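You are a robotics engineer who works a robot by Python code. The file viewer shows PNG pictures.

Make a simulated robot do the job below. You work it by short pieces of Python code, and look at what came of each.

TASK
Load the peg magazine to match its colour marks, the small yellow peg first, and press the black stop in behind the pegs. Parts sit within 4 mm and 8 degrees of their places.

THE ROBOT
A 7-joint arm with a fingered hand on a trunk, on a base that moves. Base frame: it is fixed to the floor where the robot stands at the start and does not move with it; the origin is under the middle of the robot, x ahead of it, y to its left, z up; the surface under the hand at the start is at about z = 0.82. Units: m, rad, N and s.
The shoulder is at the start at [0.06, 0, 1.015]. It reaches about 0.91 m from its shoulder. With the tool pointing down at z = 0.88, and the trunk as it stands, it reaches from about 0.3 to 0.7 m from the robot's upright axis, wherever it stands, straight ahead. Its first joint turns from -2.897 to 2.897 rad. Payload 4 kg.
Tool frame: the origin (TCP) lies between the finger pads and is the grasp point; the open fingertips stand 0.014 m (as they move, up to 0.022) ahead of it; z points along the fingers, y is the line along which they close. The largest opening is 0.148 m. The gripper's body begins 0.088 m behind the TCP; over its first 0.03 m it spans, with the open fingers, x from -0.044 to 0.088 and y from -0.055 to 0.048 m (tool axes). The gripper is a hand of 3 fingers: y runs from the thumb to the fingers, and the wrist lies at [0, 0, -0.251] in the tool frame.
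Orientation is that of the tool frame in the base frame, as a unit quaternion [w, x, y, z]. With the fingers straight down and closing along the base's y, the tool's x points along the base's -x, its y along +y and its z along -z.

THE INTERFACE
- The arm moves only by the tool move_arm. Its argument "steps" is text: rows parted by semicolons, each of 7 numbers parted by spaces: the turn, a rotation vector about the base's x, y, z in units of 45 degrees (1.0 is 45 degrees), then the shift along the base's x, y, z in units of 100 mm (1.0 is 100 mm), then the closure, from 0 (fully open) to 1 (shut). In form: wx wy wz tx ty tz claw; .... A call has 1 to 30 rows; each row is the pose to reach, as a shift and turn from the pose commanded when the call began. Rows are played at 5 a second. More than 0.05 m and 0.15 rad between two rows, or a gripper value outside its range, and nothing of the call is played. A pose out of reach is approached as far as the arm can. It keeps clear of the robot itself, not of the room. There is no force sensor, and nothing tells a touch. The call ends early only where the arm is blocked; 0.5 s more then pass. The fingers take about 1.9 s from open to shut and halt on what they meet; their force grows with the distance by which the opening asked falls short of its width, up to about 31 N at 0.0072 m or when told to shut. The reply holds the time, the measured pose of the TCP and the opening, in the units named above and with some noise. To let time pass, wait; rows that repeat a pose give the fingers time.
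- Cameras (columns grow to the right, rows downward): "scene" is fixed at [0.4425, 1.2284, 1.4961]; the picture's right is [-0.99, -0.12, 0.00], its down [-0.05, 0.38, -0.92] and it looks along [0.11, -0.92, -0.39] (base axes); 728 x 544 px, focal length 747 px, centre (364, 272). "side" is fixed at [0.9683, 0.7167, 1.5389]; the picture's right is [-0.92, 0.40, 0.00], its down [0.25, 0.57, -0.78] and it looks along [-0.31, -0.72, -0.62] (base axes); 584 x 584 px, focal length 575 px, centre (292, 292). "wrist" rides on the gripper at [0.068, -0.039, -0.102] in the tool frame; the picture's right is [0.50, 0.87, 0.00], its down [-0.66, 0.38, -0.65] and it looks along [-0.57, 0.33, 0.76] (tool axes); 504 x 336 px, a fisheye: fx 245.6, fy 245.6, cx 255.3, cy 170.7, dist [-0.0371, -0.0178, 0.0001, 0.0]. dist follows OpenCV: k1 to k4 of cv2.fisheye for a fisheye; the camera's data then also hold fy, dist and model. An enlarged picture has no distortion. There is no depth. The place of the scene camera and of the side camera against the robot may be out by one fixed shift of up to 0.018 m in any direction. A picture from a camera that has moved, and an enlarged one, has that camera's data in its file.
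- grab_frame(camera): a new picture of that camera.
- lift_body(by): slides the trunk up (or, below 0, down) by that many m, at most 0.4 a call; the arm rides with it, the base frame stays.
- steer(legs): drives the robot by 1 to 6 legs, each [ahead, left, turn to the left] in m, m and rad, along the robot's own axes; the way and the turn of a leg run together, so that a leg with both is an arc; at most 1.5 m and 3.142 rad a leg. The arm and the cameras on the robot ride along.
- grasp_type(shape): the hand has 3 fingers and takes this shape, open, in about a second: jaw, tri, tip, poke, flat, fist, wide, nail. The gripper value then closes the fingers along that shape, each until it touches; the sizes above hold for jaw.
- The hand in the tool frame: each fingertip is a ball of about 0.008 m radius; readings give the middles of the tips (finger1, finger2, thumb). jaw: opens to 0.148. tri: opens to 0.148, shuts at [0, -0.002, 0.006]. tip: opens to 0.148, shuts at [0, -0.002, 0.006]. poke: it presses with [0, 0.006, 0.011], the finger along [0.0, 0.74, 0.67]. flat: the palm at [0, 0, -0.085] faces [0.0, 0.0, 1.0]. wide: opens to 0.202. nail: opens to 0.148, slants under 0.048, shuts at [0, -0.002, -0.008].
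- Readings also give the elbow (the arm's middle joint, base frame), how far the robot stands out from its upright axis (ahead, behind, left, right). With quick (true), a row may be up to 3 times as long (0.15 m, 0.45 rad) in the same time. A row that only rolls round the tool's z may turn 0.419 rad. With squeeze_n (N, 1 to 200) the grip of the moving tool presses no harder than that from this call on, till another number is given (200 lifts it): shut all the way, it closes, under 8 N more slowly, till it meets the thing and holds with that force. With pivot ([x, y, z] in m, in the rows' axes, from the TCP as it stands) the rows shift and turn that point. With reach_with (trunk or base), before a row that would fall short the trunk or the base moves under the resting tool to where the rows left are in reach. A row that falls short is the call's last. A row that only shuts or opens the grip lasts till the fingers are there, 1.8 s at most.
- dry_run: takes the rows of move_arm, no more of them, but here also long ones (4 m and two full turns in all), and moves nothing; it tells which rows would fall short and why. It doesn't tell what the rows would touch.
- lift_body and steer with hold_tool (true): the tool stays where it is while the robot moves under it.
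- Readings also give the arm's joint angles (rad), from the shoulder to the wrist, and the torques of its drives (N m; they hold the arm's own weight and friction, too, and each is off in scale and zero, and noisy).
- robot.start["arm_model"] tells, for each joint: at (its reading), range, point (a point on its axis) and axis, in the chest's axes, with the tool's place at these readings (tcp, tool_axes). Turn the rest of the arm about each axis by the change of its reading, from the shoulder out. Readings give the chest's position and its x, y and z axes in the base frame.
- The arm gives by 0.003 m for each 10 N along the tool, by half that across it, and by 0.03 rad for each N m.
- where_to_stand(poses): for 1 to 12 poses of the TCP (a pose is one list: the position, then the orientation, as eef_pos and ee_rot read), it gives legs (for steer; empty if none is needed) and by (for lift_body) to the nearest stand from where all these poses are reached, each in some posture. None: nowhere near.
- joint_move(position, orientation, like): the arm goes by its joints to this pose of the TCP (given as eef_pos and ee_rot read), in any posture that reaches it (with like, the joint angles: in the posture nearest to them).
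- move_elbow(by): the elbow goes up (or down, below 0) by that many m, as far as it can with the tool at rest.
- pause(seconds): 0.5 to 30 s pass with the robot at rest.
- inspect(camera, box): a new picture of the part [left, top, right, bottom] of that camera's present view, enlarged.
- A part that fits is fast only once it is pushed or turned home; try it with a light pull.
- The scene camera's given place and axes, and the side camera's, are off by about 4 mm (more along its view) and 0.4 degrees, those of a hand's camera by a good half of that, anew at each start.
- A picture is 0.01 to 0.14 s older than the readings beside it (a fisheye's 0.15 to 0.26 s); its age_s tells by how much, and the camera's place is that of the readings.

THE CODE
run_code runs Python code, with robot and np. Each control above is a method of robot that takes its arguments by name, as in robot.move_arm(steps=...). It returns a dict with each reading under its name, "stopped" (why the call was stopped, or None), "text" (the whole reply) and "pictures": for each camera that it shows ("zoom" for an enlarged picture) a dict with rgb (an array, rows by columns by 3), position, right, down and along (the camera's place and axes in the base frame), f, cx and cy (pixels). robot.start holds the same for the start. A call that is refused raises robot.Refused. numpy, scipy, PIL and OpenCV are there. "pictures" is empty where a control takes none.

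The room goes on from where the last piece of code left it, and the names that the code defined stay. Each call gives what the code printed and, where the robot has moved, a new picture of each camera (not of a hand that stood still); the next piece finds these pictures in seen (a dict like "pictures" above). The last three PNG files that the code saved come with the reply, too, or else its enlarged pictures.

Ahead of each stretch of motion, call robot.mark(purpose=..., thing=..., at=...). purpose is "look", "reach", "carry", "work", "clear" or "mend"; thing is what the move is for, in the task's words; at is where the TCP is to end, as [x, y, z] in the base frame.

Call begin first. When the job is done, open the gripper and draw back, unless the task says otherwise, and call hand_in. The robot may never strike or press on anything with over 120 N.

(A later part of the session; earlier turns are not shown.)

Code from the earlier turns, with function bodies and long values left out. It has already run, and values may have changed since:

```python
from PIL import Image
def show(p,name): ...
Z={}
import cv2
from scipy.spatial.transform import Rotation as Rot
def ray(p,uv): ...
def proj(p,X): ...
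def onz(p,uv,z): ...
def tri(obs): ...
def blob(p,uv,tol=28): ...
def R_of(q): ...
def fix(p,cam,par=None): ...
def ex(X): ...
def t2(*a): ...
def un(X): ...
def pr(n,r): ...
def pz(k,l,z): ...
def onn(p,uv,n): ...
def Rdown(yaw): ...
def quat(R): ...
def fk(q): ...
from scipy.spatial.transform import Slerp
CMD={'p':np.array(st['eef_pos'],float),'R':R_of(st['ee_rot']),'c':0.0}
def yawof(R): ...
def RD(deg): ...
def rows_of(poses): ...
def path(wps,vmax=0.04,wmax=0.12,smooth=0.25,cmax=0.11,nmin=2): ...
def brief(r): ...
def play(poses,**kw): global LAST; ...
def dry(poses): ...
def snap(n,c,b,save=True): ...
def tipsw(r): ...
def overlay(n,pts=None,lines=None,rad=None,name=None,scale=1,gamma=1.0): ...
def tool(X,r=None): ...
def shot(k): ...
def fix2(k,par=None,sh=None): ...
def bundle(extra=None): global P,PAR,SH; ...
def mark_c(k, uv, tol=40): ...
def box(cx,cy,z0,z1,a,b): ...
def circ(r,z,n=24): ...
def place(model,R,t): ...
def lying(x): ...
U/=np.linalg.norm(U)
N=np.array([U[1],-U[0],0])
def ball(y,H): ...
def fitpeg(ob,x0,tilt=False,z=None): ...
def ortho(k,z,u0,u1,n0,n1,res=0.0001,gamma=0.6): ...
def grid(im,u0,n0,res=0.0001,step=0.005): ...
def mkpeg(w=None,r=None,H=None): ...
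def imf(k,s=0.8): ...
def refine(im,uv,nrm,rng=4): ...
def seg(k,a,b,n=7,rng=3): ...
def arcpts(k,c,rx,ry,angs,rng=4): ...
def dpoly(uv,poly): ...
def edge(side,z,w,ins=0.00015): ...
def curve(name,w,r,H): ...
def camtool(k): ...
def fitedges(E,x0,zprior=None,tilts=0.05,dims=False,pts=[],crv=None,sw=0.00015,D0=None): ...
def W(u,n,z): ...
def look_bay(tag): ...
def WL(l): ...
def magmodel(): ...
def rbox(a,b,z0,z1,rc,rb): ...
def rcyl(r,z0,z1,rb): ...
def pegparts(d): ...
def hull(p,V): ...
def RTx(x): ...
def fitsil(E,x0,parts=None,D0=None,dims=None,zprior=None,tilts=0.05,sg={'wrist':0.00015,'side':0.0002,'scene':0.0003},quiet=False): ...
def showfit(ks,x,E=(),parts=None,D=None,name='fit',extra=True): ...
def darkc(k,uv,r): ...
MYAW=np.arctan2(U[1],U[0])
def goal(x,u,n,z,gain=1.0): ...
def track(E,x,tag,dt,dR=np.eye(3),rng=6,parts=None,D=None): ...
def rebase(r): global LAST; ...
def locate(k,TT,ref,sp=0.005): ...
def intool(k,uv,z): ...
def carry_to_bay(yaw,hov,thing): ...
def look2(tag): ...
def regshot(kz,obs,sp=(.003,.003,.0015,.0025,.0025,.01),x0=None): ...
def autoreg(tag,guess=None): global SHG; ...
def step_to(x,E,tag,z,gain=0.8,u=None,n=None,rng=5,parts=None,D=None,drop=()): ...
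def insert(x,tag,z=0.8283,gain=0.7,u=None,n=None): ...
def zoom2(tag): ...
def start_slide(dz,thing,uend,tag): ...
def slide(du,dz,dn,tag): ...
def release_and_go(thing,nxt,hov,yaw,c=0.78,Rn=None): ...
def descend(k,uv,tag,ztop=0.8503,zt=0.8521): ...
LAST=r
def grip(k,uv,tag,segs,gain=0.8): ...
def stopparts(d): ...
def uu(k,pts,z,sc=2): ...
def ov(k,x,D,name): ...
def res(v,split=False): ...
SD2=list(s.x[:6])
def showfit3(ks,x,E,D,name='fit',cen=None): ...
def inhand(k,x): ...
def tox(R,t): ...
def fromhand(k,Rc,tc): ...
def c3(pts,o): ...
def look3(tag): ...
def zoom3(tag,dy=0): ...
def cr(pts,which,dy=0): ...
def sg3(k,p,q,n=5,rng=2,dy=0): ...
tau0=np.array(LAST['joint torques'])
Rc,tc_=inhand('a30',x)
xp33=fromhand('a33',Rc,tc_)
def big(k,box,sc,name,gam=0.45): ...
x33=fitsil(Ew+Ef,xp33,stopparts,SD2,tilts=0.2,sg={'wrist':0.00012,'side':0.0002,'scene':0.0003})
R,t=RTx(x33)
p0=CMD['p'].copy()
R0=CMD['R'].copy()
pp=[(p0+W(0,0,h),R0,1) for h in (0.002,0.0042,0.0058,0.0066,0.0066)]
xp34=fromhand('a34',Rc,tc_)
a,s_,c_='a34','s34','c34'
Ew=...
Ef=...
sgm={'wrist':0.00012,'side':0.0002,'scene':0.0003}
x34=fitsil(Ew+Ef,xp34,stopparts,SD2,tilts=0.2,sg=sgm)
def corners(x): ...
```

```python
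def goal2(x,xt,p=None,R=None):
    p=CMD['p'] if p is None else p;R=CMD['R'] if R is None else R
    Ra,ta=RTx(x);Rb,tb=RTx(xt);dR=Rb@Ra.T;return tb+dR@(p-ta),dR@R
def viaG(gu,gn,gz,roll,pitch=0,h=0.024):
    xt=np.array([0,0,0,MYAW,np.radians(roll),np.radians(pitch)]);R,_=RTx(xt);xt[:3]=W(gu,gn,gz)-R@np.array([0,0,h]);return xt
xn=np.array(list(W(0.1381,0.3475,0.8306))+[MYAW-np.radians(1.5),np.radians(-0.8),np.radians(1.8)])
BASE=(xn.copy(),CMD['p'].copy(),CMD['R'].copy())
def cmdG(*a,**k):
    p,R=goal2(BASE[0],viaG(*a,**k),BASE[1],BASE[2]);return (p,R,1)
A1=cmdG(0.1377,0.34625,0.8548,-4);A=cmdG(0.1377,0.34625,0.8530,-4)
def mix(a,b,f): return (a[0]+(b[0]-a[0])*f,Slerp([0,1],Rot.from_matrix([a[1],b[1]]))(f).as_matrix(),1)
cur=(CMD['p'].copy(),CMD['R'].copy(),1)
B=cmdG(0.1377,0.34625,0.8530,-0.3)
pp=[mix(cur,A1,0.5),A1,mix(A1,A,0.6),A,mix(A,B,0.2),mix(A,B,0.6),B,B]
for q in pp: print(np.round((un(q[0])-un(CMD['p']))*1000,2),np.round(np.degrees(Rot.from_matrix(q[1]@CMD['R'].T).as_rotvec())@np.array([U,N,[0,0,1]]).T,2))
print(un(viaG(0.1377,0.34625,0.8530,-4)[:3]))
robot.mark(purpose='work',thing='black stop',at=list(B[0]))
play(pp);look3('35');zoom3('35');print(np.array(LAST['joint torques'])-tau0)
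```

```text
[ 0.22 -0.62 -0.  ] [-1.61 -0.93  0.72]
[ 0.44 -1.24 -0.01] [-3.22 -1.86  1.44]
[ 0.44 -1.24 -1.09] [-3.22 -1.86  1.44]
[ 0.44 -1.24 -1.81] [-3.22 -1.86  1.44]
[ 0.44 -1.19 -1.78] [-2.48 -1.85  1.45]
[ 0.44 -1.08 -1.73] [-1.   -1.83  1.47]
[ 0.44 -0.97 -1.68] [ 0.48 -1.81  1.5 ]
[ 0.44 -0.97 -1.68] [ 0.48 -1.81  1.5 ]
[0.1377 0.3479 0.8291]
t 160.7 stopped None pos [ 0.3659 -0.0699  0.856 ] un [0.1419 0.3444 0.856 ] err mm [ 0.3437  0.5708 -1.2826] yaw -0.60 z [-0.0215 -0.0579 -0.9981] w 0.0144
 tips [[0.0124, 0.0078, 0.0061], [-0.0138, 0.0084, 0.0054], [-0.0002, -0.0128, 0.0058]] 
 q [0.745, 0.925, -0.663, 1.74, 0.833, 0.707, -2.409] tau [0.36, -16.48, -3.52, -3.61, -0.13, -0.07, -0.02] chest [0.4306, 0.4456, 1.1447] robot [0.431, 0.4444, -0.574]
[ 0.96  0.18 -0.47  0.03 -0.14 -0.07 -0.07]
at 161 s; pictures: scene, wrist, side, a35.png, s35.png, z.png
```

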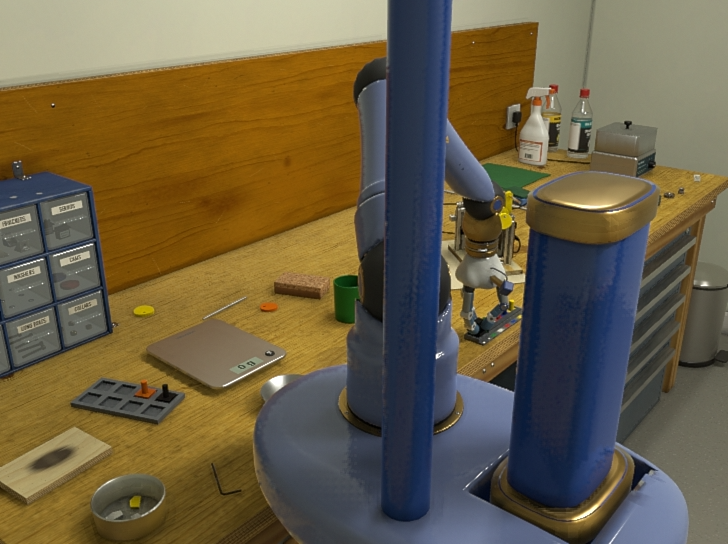

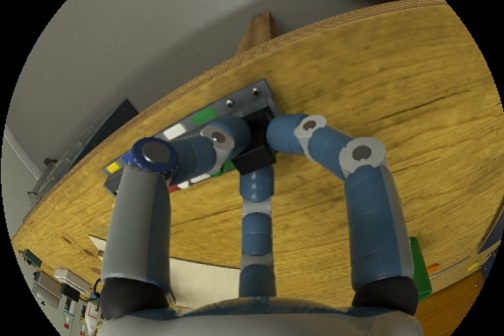

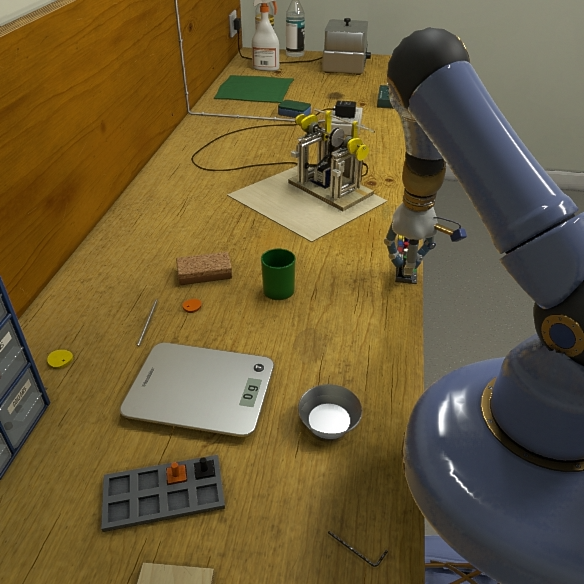

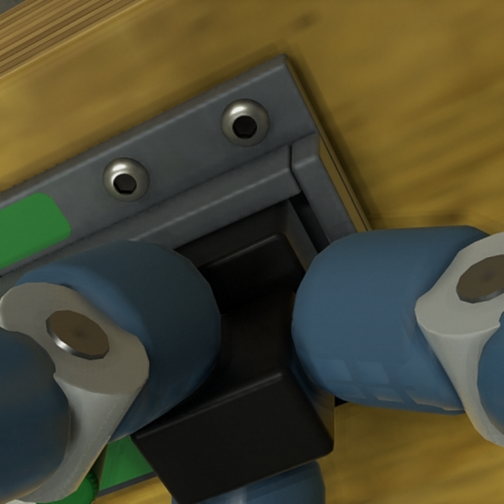

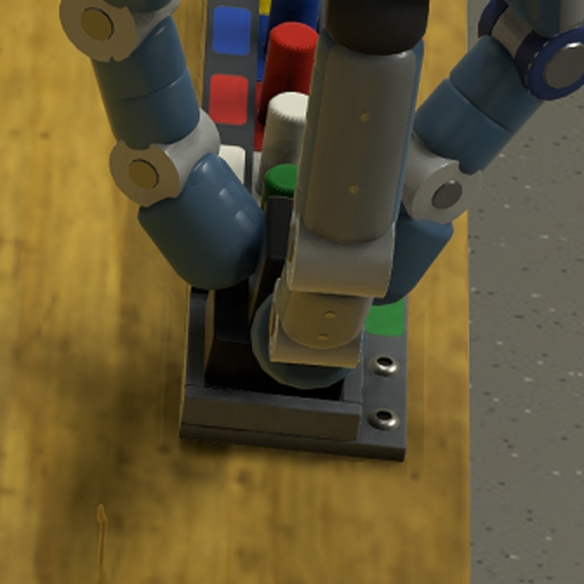

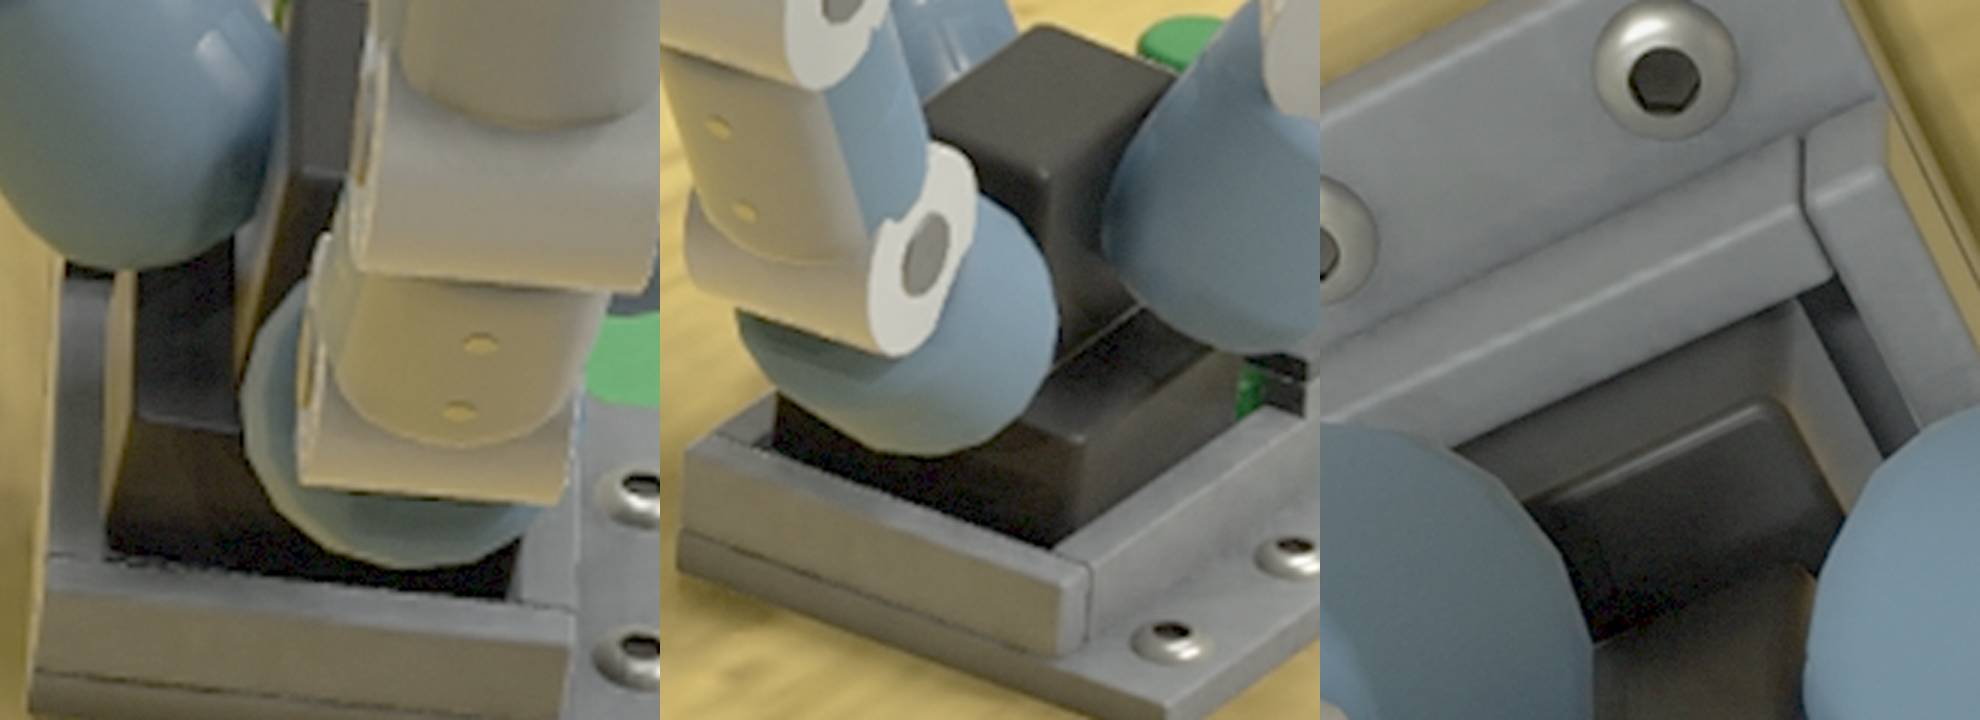

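```python
cur=(CMD['p'].copy(),CMD['R'].copy(),1)
C=cmdG(0.1377,0.3470,0.8497,2.2)
pp=[cur,mix(cur,C,0.25),mix(cur,C,0.55),mix(cur,C,0.85),C,C]
for q in pp: print(np.round((un(q[0])-un(CMD['p']))*1000,2),np.round(np.degrees(Rot.from_matrix(q[1]@CMD['R'].T).as_rotvec())@np.array([U,N,[0,0,1]]).T,2))
play(pp,squeeze_n=1);look3('36');zoom3('36');print(np.array(LAST['joint torques'])-tau0)
```

```text
[0. 0. 0.] [0. 0. 0.]
[-0.    0.23 -0.81] [ 0.63  0.   -0.  ]
[ 0.    0.52 -1.77] [ 1.38 -0.    0.  ]
[ 0.    0.8  -2.74] [ 2.13 -0.    0.  ]
[ 0.    0.94 -3.23] [ 2.5 -0.  -0. ]
[ 0.    0.94 -3.23] [ 2.5 -0.  -0. ]
t 162.2 stopped None pos [ 0.3655 -0.0709  0.8549] un [0.1409 0.3446 0.8549] err mm [-0.8416  0.0848  0.8426] yaw -0.64 z [-0.0652 -0.0393 -0.9971] w 0.0145
 tips [[0.0131, 0.0077, 0.0061], [-0.0138, 0.0084, 0.0054], [-0.0005, -0.0134, 0.0069]] 
 q [0.705, 0.951, -0.693, 1.724, 0.801, 0.712, -2.354] tau [-0.42, -14.49, -1.96, -2.46, 0.0, 0.24, -0.01] chest [0.4305, 0.4459, 1.1447] robot [0.431, 0.4444, -0.574]
[ 0.18  2.17  1.09  1.18 -0.01  0.24 -0.06]
at 162 s; pictures: scene, wrist, side, a36.png, s36.png, z.png
```

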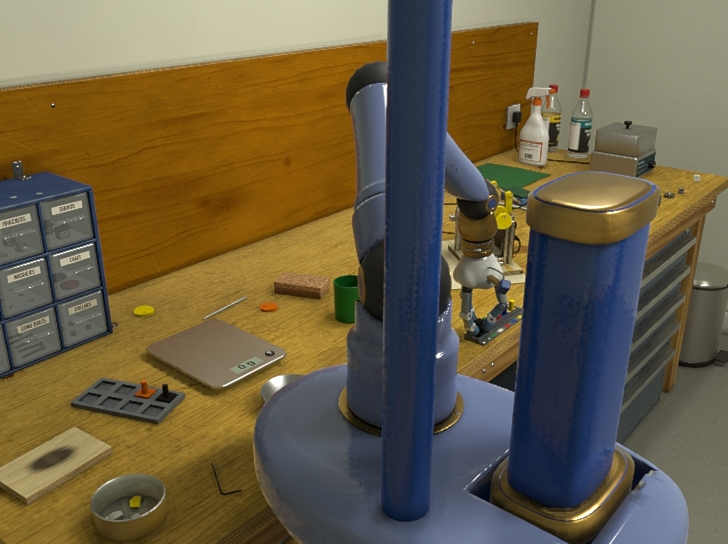

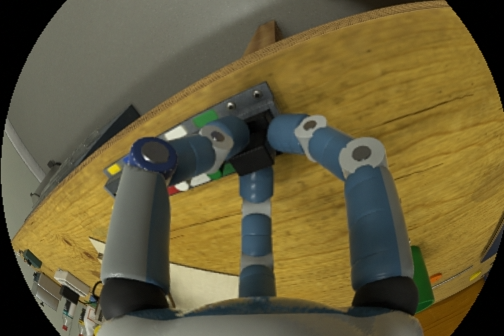

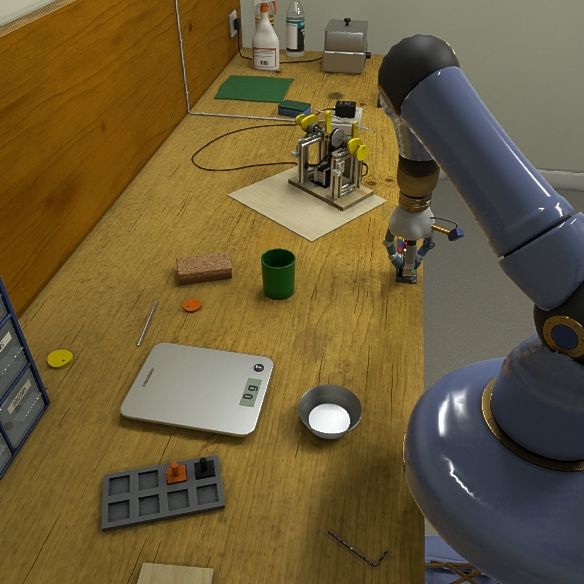

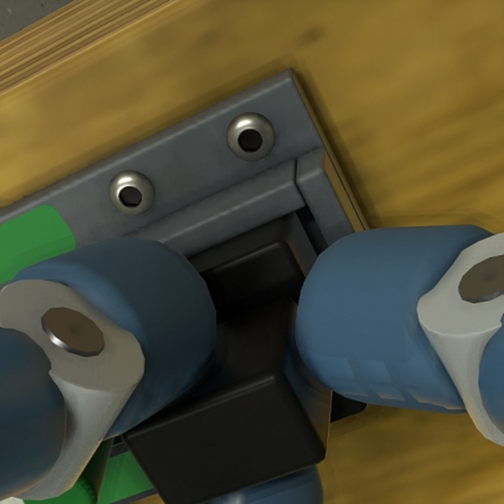

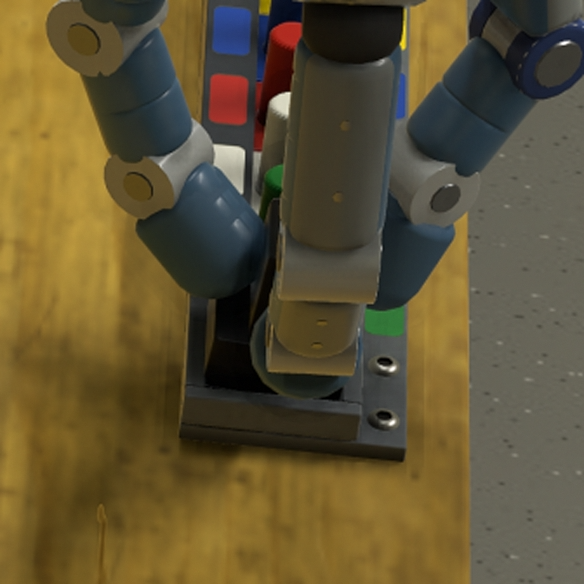

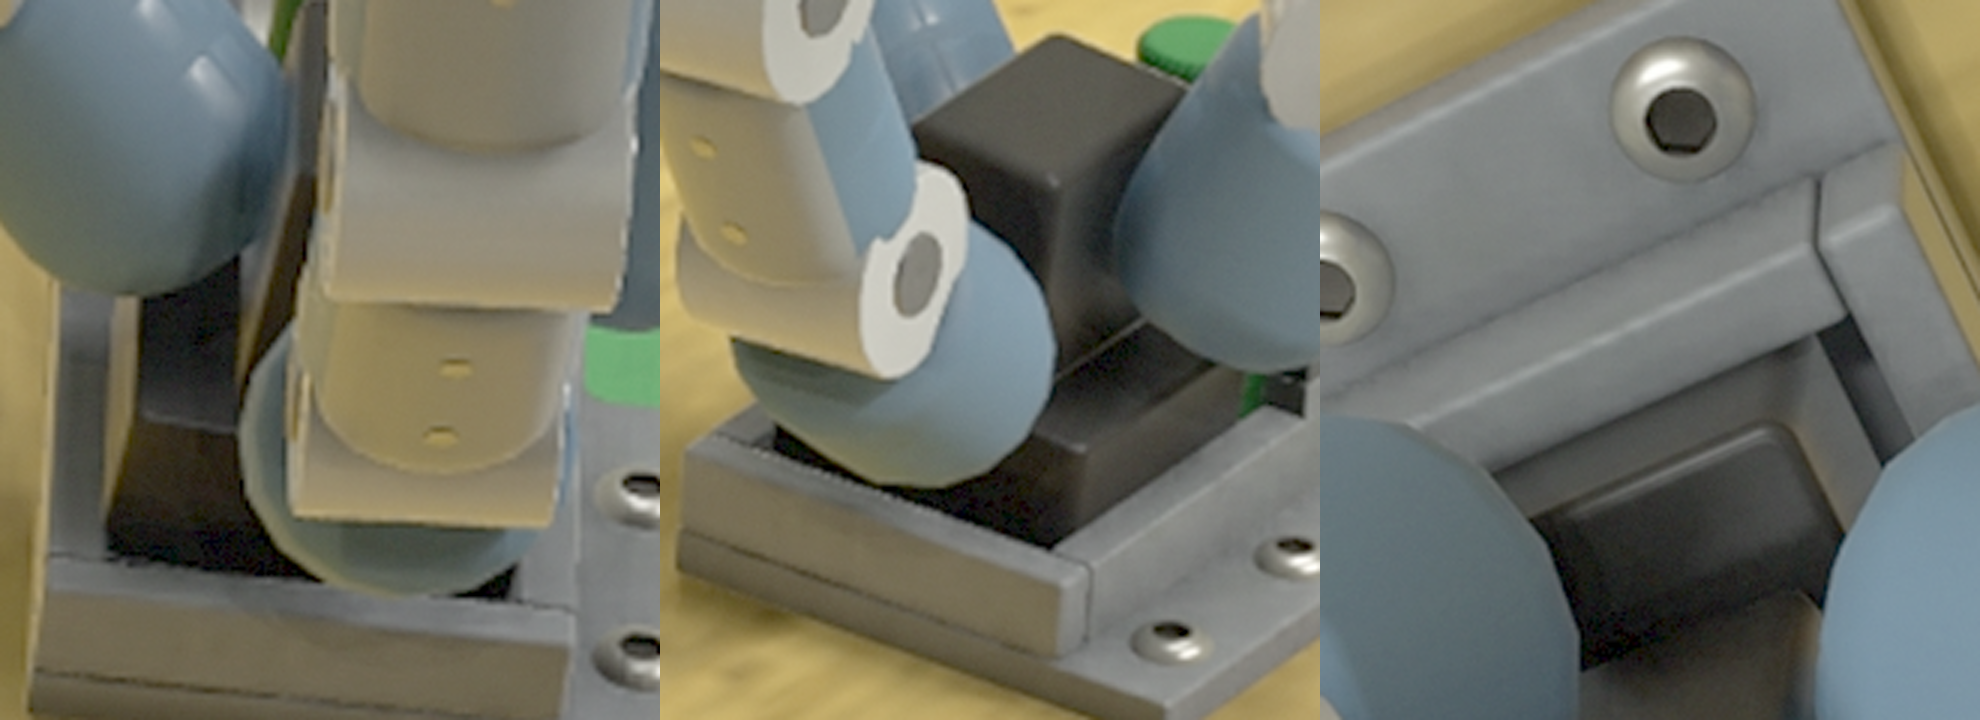

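```python
p0=CMD['p'].copy();R0=CMD['R'].copy()
robot.mark(purpose='work',thing='black stop',at=list(p0-[0,0,0.005]))
pp=[(p0+W(0,0.0005*h/0.005,-h),R0,1) for h in (0.0005,0.0015,0.0027,0.004,0.005,0.005)]
play(pp,squeeze_n=6);look3('37');zoom3('37');print(np.array(LAST['joint torques'])-tau0)
```

```text
t 163.7 stopped None pos [ 0.3668 -0.0707  0.8546] un [0.1418 0.3456 0.8546] err mm [0.0401 0.5587 5.5426] yaw -0.73 z [-0.0652 -0.042  -0.997 ] w 0.0146
 tips [[0.0127, 0.0065, 0.0049], [-0.0134, 0.0074, 0.0039], [0.0006, -0.014, 0.0056]] 
 q [0.709, 0.953, -0.689, 1.724, 0.803, 0.705, -2.354] tau [-1.12, -10.57, 0.52, -1.42, 0.2, 0.4, -0.05] chest [0.4299, 0.4459, 1.1441] robot [0.431, 0.4444, -0.574]
[-0.52  6.09  3.57  2.22  0.19  0.4  -0.1 ]
at 164 s; pictures: scene, wrist, side, a37.png, s37.png, z.png
```

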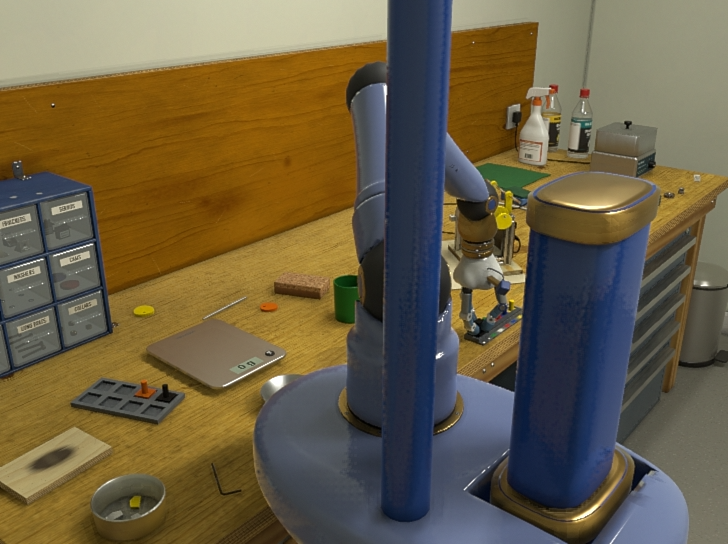

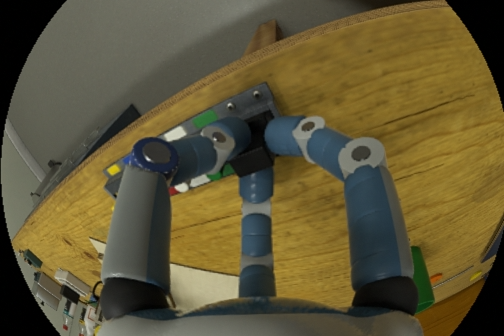

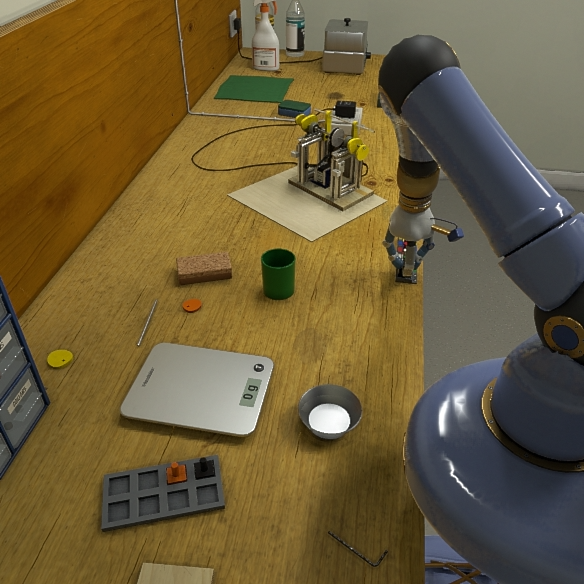

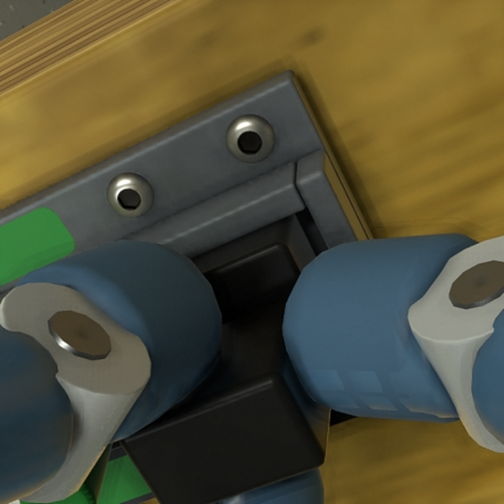

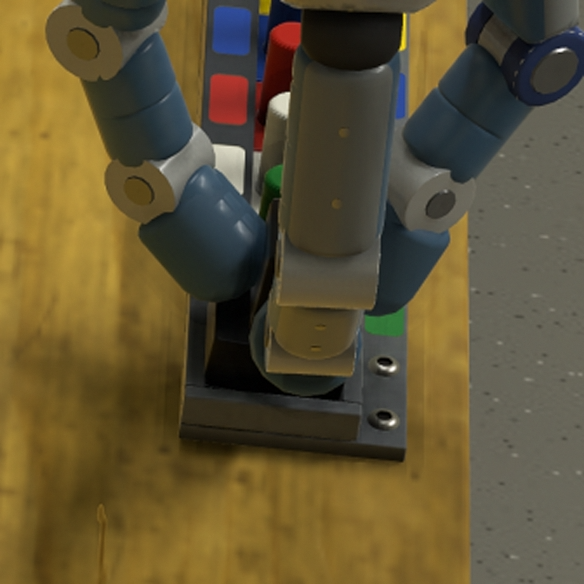

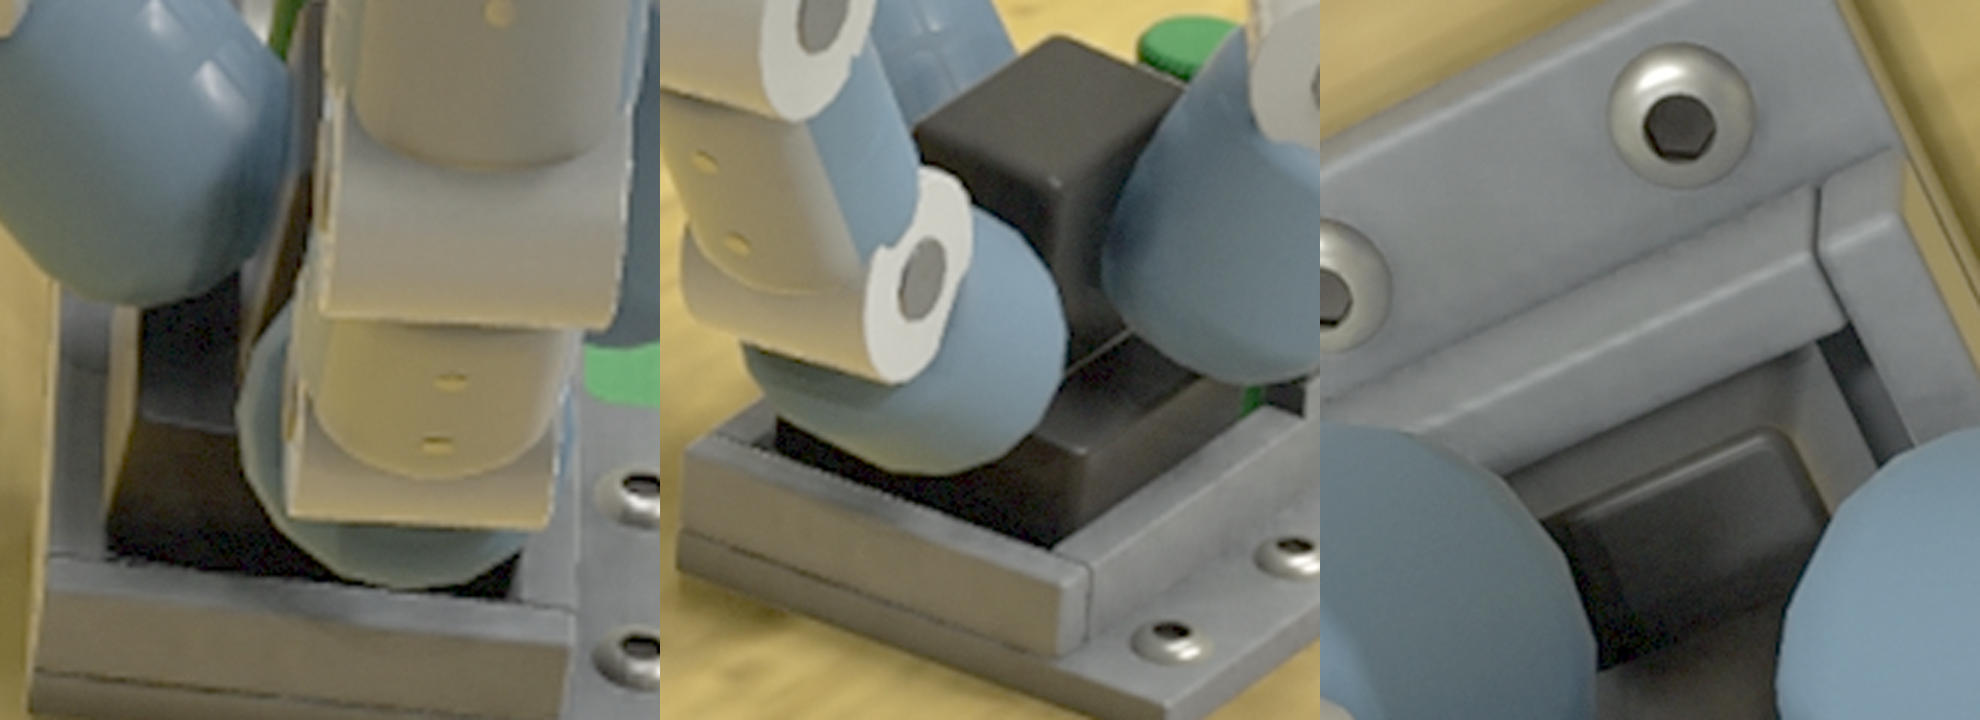

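```python
am=robot.start['arm_model']
def jac(r):
    q=np.array(r['joint angles']);C=np.array(r['chest axes']).T;o=np.array(r['chest position'])
    Rr=np.eye(3);tt=np.zeros(3);ax_=[];pt=[]
    js=am['joints'] if 'joints' in am else am
    for j,J in enumerate(js):
        a_=np.array(J['axis']);p_=np.array(J['point']);ax_.append(Rr@a_);pt.append(Rr@p_+tt)
        Rj=Rot.from_rotvec(a_*(q[j]-J['at'])).as_matrix();tt=tt+Rr@(p_-Rj@p_);Rr=Rr@Rj
    tcp=Rr@np.array(am['tcp'])+tt
    return np.array([C@np.cross(a_,tcp-p_) for a_,p_ in zip(ax_,pt)]),C@tcp+o
def force(r,t0=None):
    J,tcp=jac(r);f=np.linalg.lstsq(J[:6],-(np.array(r['joint torques'])-(tau0 if t0 is None else t0))[:6],rcond=None)[0];print('force on tool u,n,z',np.round([f@U,f@N,f[2]],1),'fk',un(tcp));return f
try: force(LAST)
except Exception as e: print(e,am)
p0=CMD['p'].copy();R0=CMD['R'].copy()
pp=[(p0+W(0,0.0005*h/0.0055,-h),Rot.from_rotvec(U*np.radians(1.5)*h/0.0055).as_matrix()@R0,1) for h in (0.001,0.0025,0.004,0.0055,0.0055)]
play(pp);look3('38');zoom3('38');print(np.array(LAST['joint torques'])-tau0)
try: force(LAST)
except Exception as e: print(e)
```

```text
string indices must be integers, not 'str' {'at': [-0.32463, -0.43441, -0.83497, 1.86663, -0.3173, 1.57673, -2.03436], 'range': [[-2.86234, 2.86234], [-1.46608, 2.05949], [-2.56563, 2.56563], [0.03491, 2.56563], [-2.86234, 2.86234], [-2.00713, 2.00713], [-3.00197, 3.00197]], 'point': [[0.06, 0.0, -0.1617], [0.0601, 0.0, 0.0002], [0.0198, -0.0136, 0.0918], [-0.0445, -0.0638, 0.3158], [0.0428, -0.1201, 0.3511], [0.2395, -0.2185, 0.3524], [0.2395, -0.2185, 0.2824]], 'axis': [[0.0, 0.0, -1.0], [-0.319, 0.9478, 0.0], [-0.3989, -0.1343, 0.9071], [0.4232, 0.8506, 0.312], [0.8945, -0.4471, 0.0058], [0.4471, 0.8945, 0.0], [-0.0002, 0.0001, -1.0]], 'slides':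 [False, False, False, False, False, False, False], 'tcp': [0.2394, -0.2184, 0.1017], 'tool_axes': [[-1.0, 0.0, 0.0002], [0.0, 1.0, 0.0001], [-0.0002, 0.0001, -1.0]]}
t 164.9 stopped None pos [ 0.3666 -0.071   0.8534] un [0.1414 0.3456 0.8534] err mm [-0.5782  0.5326  9.8426] yaw -0.96 z [-0.0836 -0.029  -0.9961] w 0.0154
 tips [[0.0125, 0.0064, 0.0039], [-0.0133, 0.0088, 0.0042], [0.0006, -0.014, 0.0056]] 
 q [0.691, 0.969, -0.702, 1.71, 0.787, 0.716, -2.323] tau [0.72, -4.31, 1.2, 0.23, -0.15, 0.12, -0.03] chest [0.4314, 0.4456, 1.1445] robot [0.431, 0.4444, -0.574]
[ 1.32 12.35  4.25  3.87 -0.16  0.12 -0.08]
string indices must be integers, not 'str'
at 165 s; pictures: scene, wrist, side, a38.png, s38.png, z.png
```

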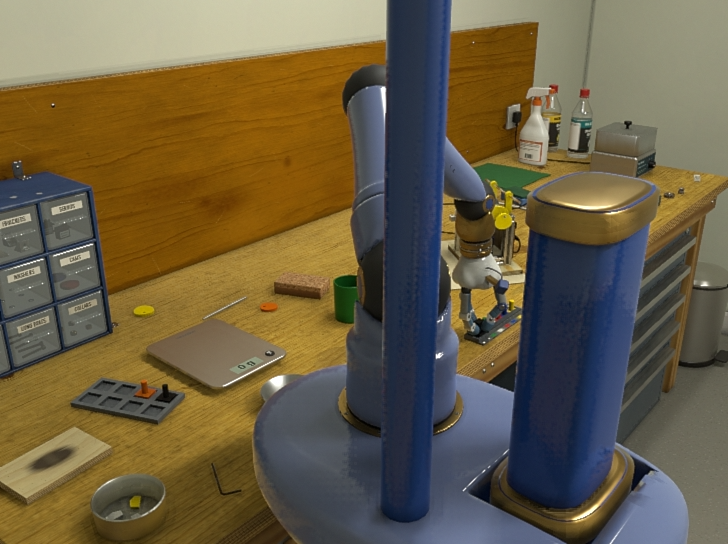

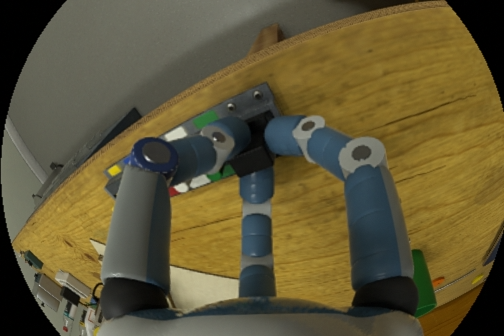

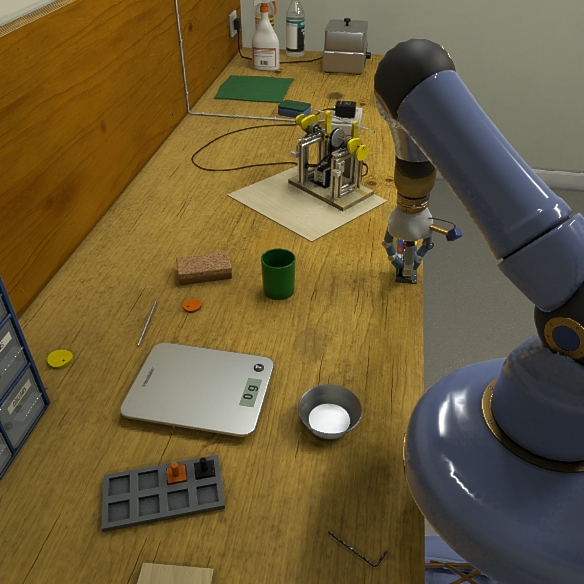

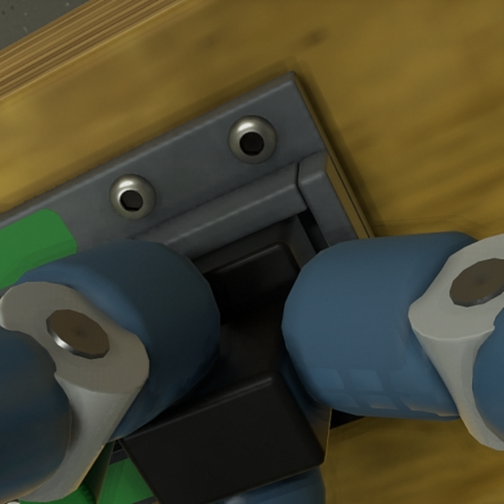

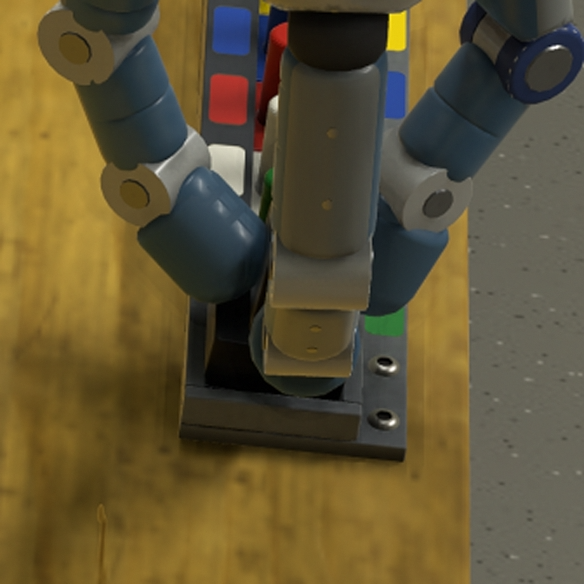

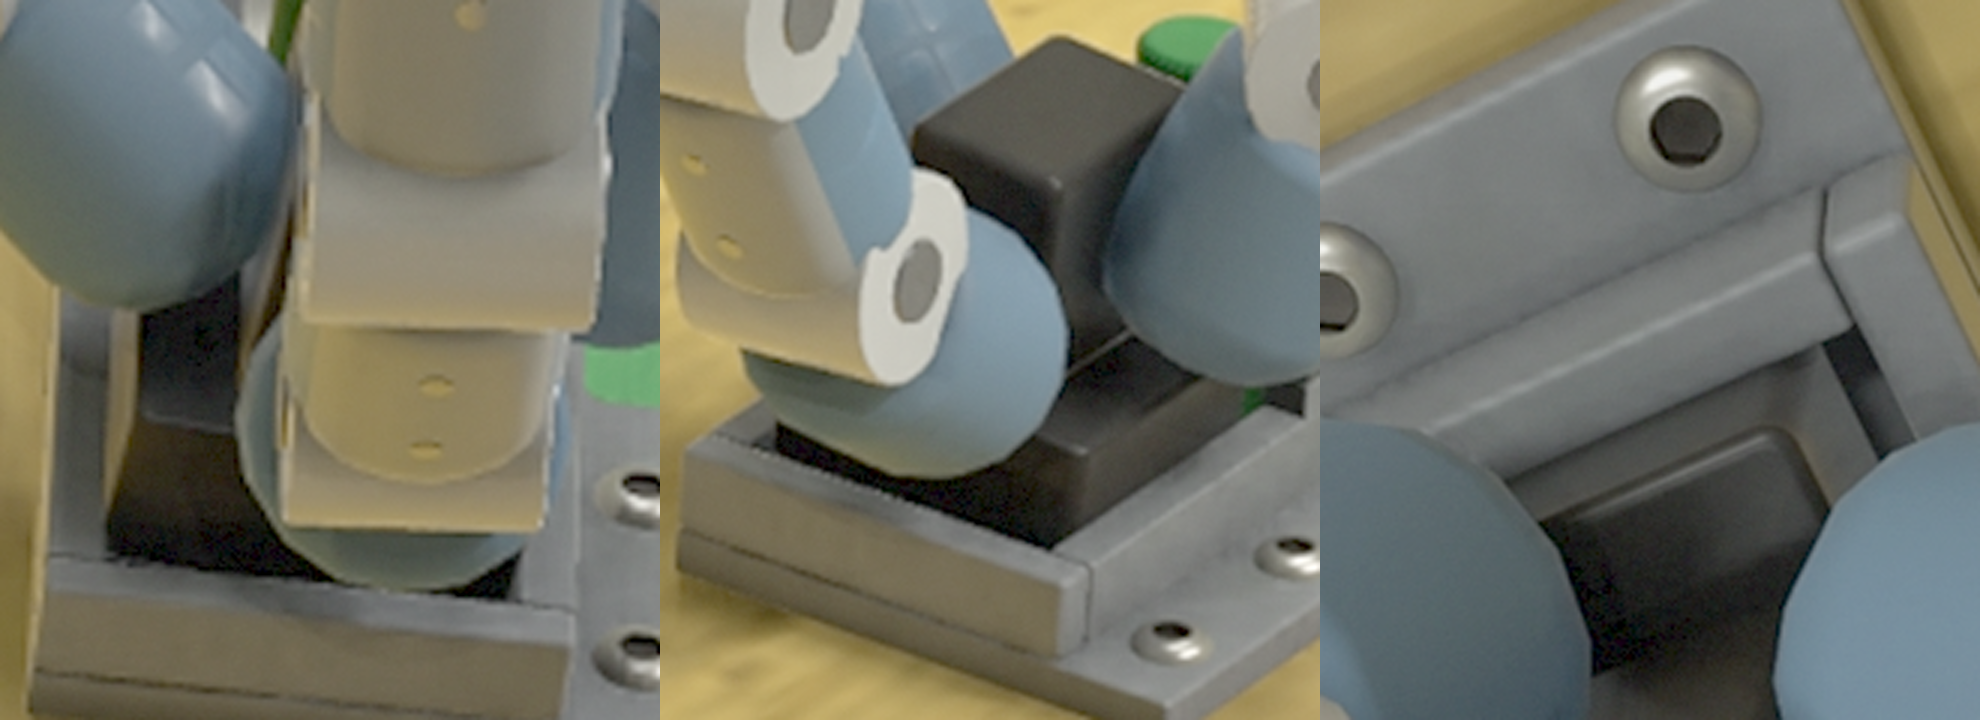

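```python
def jac(r):
    q=np.array(r['joint angles']);C=np.array(r['chest axes']).T;o=np.array(r['chest position'])
    Rr=np.eye(3);tt=np.zeros(3);ax_=[];pt=[]
    for j in range(7):
        a_=np.array(am['axis'][j]);p_=np.array(am['point'][j]);ax_.append(Rr@a_);pt.append(Rr@p_+tt)
        Rj=Rot.from_rotvec(a_*(q[j]-am['at'][j])).as_matrix();tt=tt+Rr@(p_-Rj@p_);Rr=Rr@Rj
    tcp=Rr@np.array(am['tcp'])+tt
    return np.array([C@np.cross(a_,tcp-p_) for a_,p_ in zip(ax_,pt)]),C@tcp+o
force(LAST)
rows=[]
for box in [(190,280,240,410),(315,280,365,410)]:
    rows.append(np.hstack([big(k,box,5,None,0.42) for k in ('s28','s30','s34','s31','s32','s35','s33')]))
Image.fromarray(rows[0]).save('L.png');Image.fromarray(rows[1]).save('R.png')
```

```text
force on tool u,n,z [ 4.2  1.3 29.4] fk [0.1416 0.3466 0.8536]
at 165 s; pictures: L.png, R.png
```

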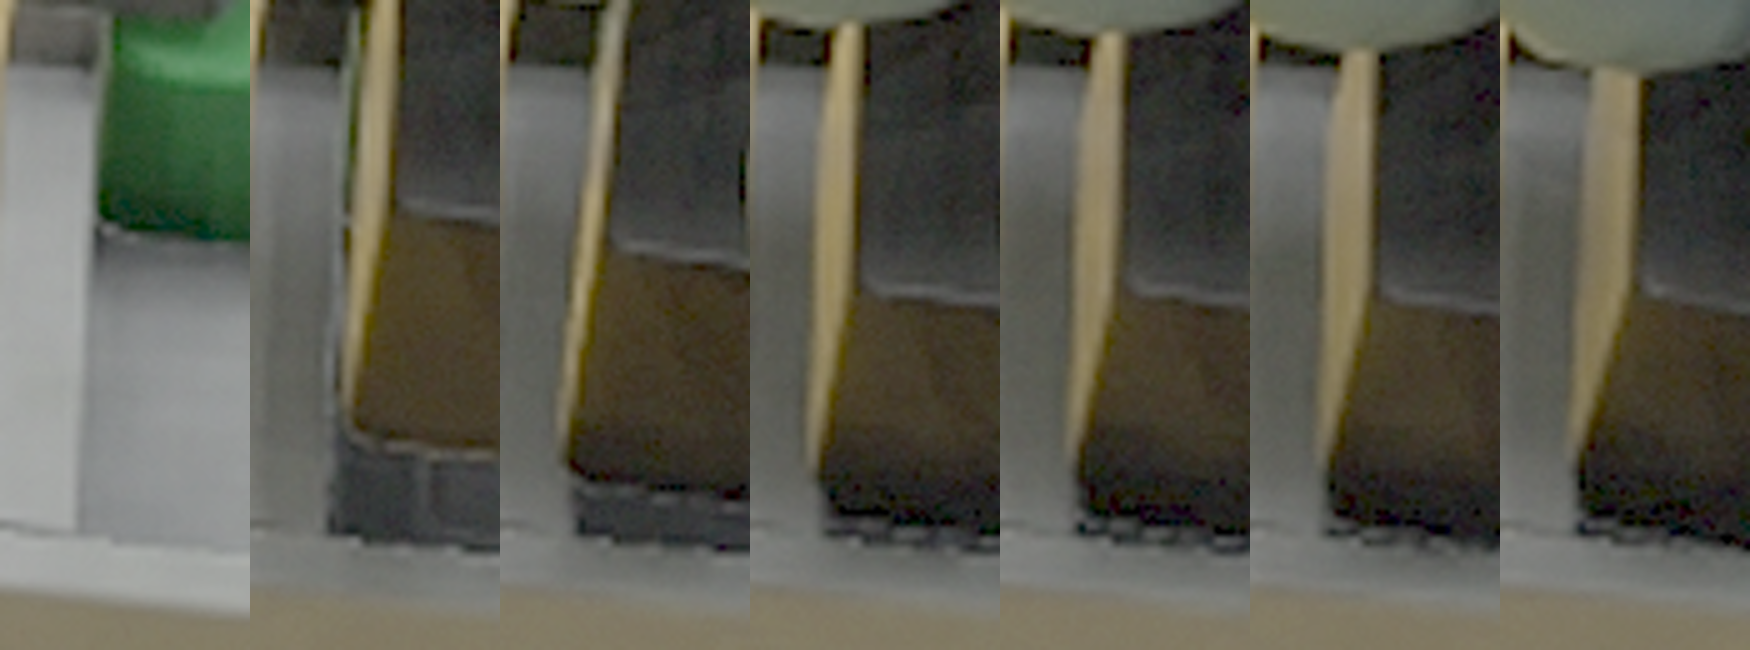

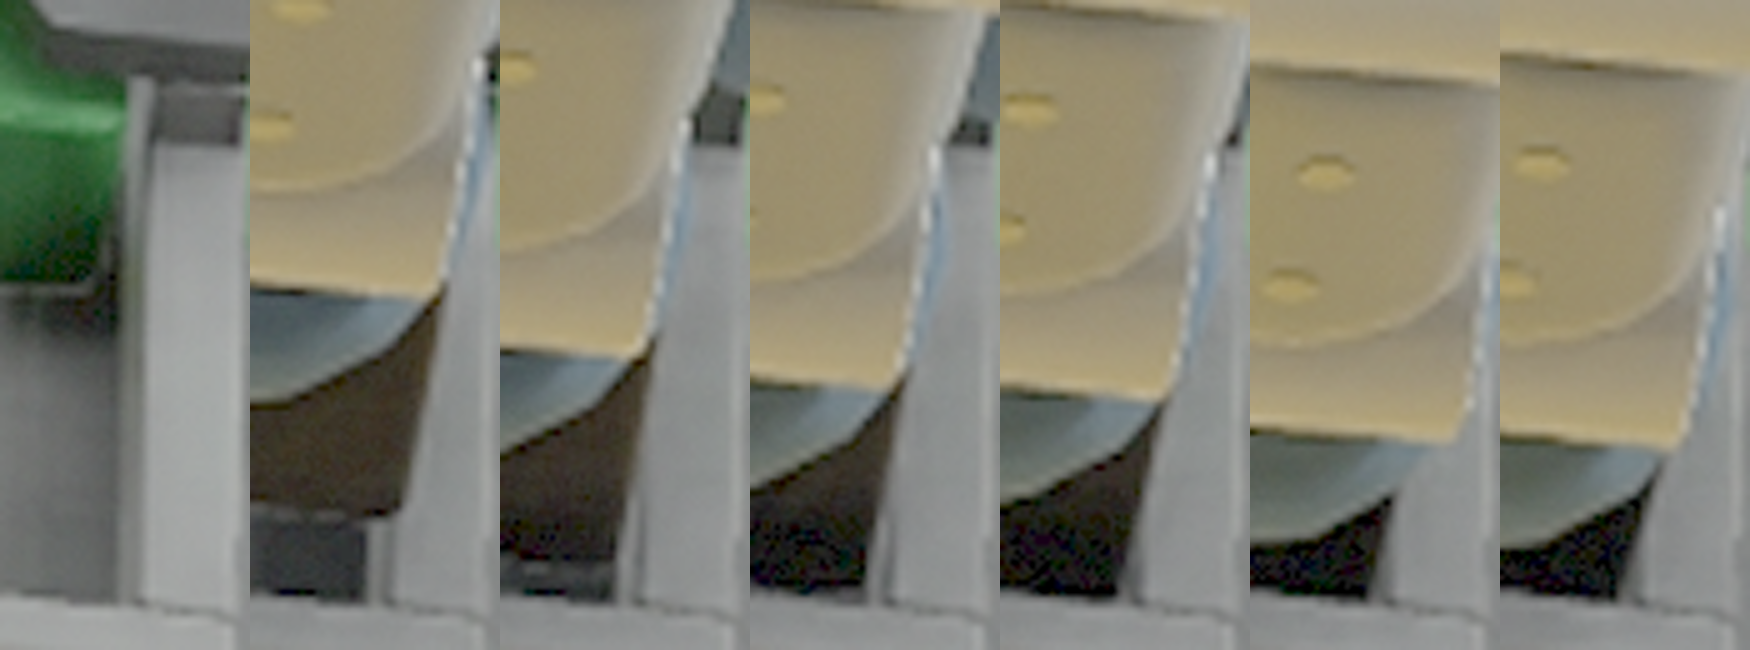

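```python
p0=CMD['p'].copy();R0=CMD['R'].copy();print(p0,un(p0))
robot.mark(purpose='mend',thing='black stop',at=list(p0+W(0,-0.0015,0.0132)))
pp=[(p0+W(0,dn,h),R0,1) for dn,h in [(-0.0003,0.004),(-0.0008,0.008),(-0.0013,0.011),(-0.0015,0.0125),(-0.0016,0.0132),(-0.0016,0.0132)]]
play(pp);look3('39');zoom3('39');force(LAST)
def LR(keys):
    a=np.hstack([big(k,(190,280,240,410),5,None,0.42) for k in keys]);b=np.hstack([big(k,(315,280,365,410),5,None,0.42) for k in keys]);Image.fromarray(np.hstack([a,b])).save('L.png')
LR(['s28','s38','s39'])
```

```text
[ 0.3672 -0.0715  0.8436] [0.1413 0.3464 0.8436]
t 166.2 stopped None pos [ 0.3676 -0.0704  0.8563] un [0.1424 0.3461 0.8563] err mm [ 1.7604  0.2562 -0.4574] yaw -0.78 z [-0.0849 -0.0192 -0.9962] w 0.0141
 tips [[0.0128, 0.0071, 0.0047], [-0.015, 0.0074, 0.0043], [0.0006, -0.014, 0.0056]] 
 q [0.686, 0.962, -0.71, 1.71, 0.771, 0.728, -2.313] tau [0.56, -15.87, -3.94, -3.43, -0.36, 0.09, 0.05] chest [0.4307, 0.4445, 1.1445] robot [0.431, 0.4443, -0.574]
force on tool u,n,z [0.9 2.  0.9] fk [0.1415 0.3448 0.8573]
at 166 s; pictures: scene, wrist, side, s39.png, z.png, L.png
```

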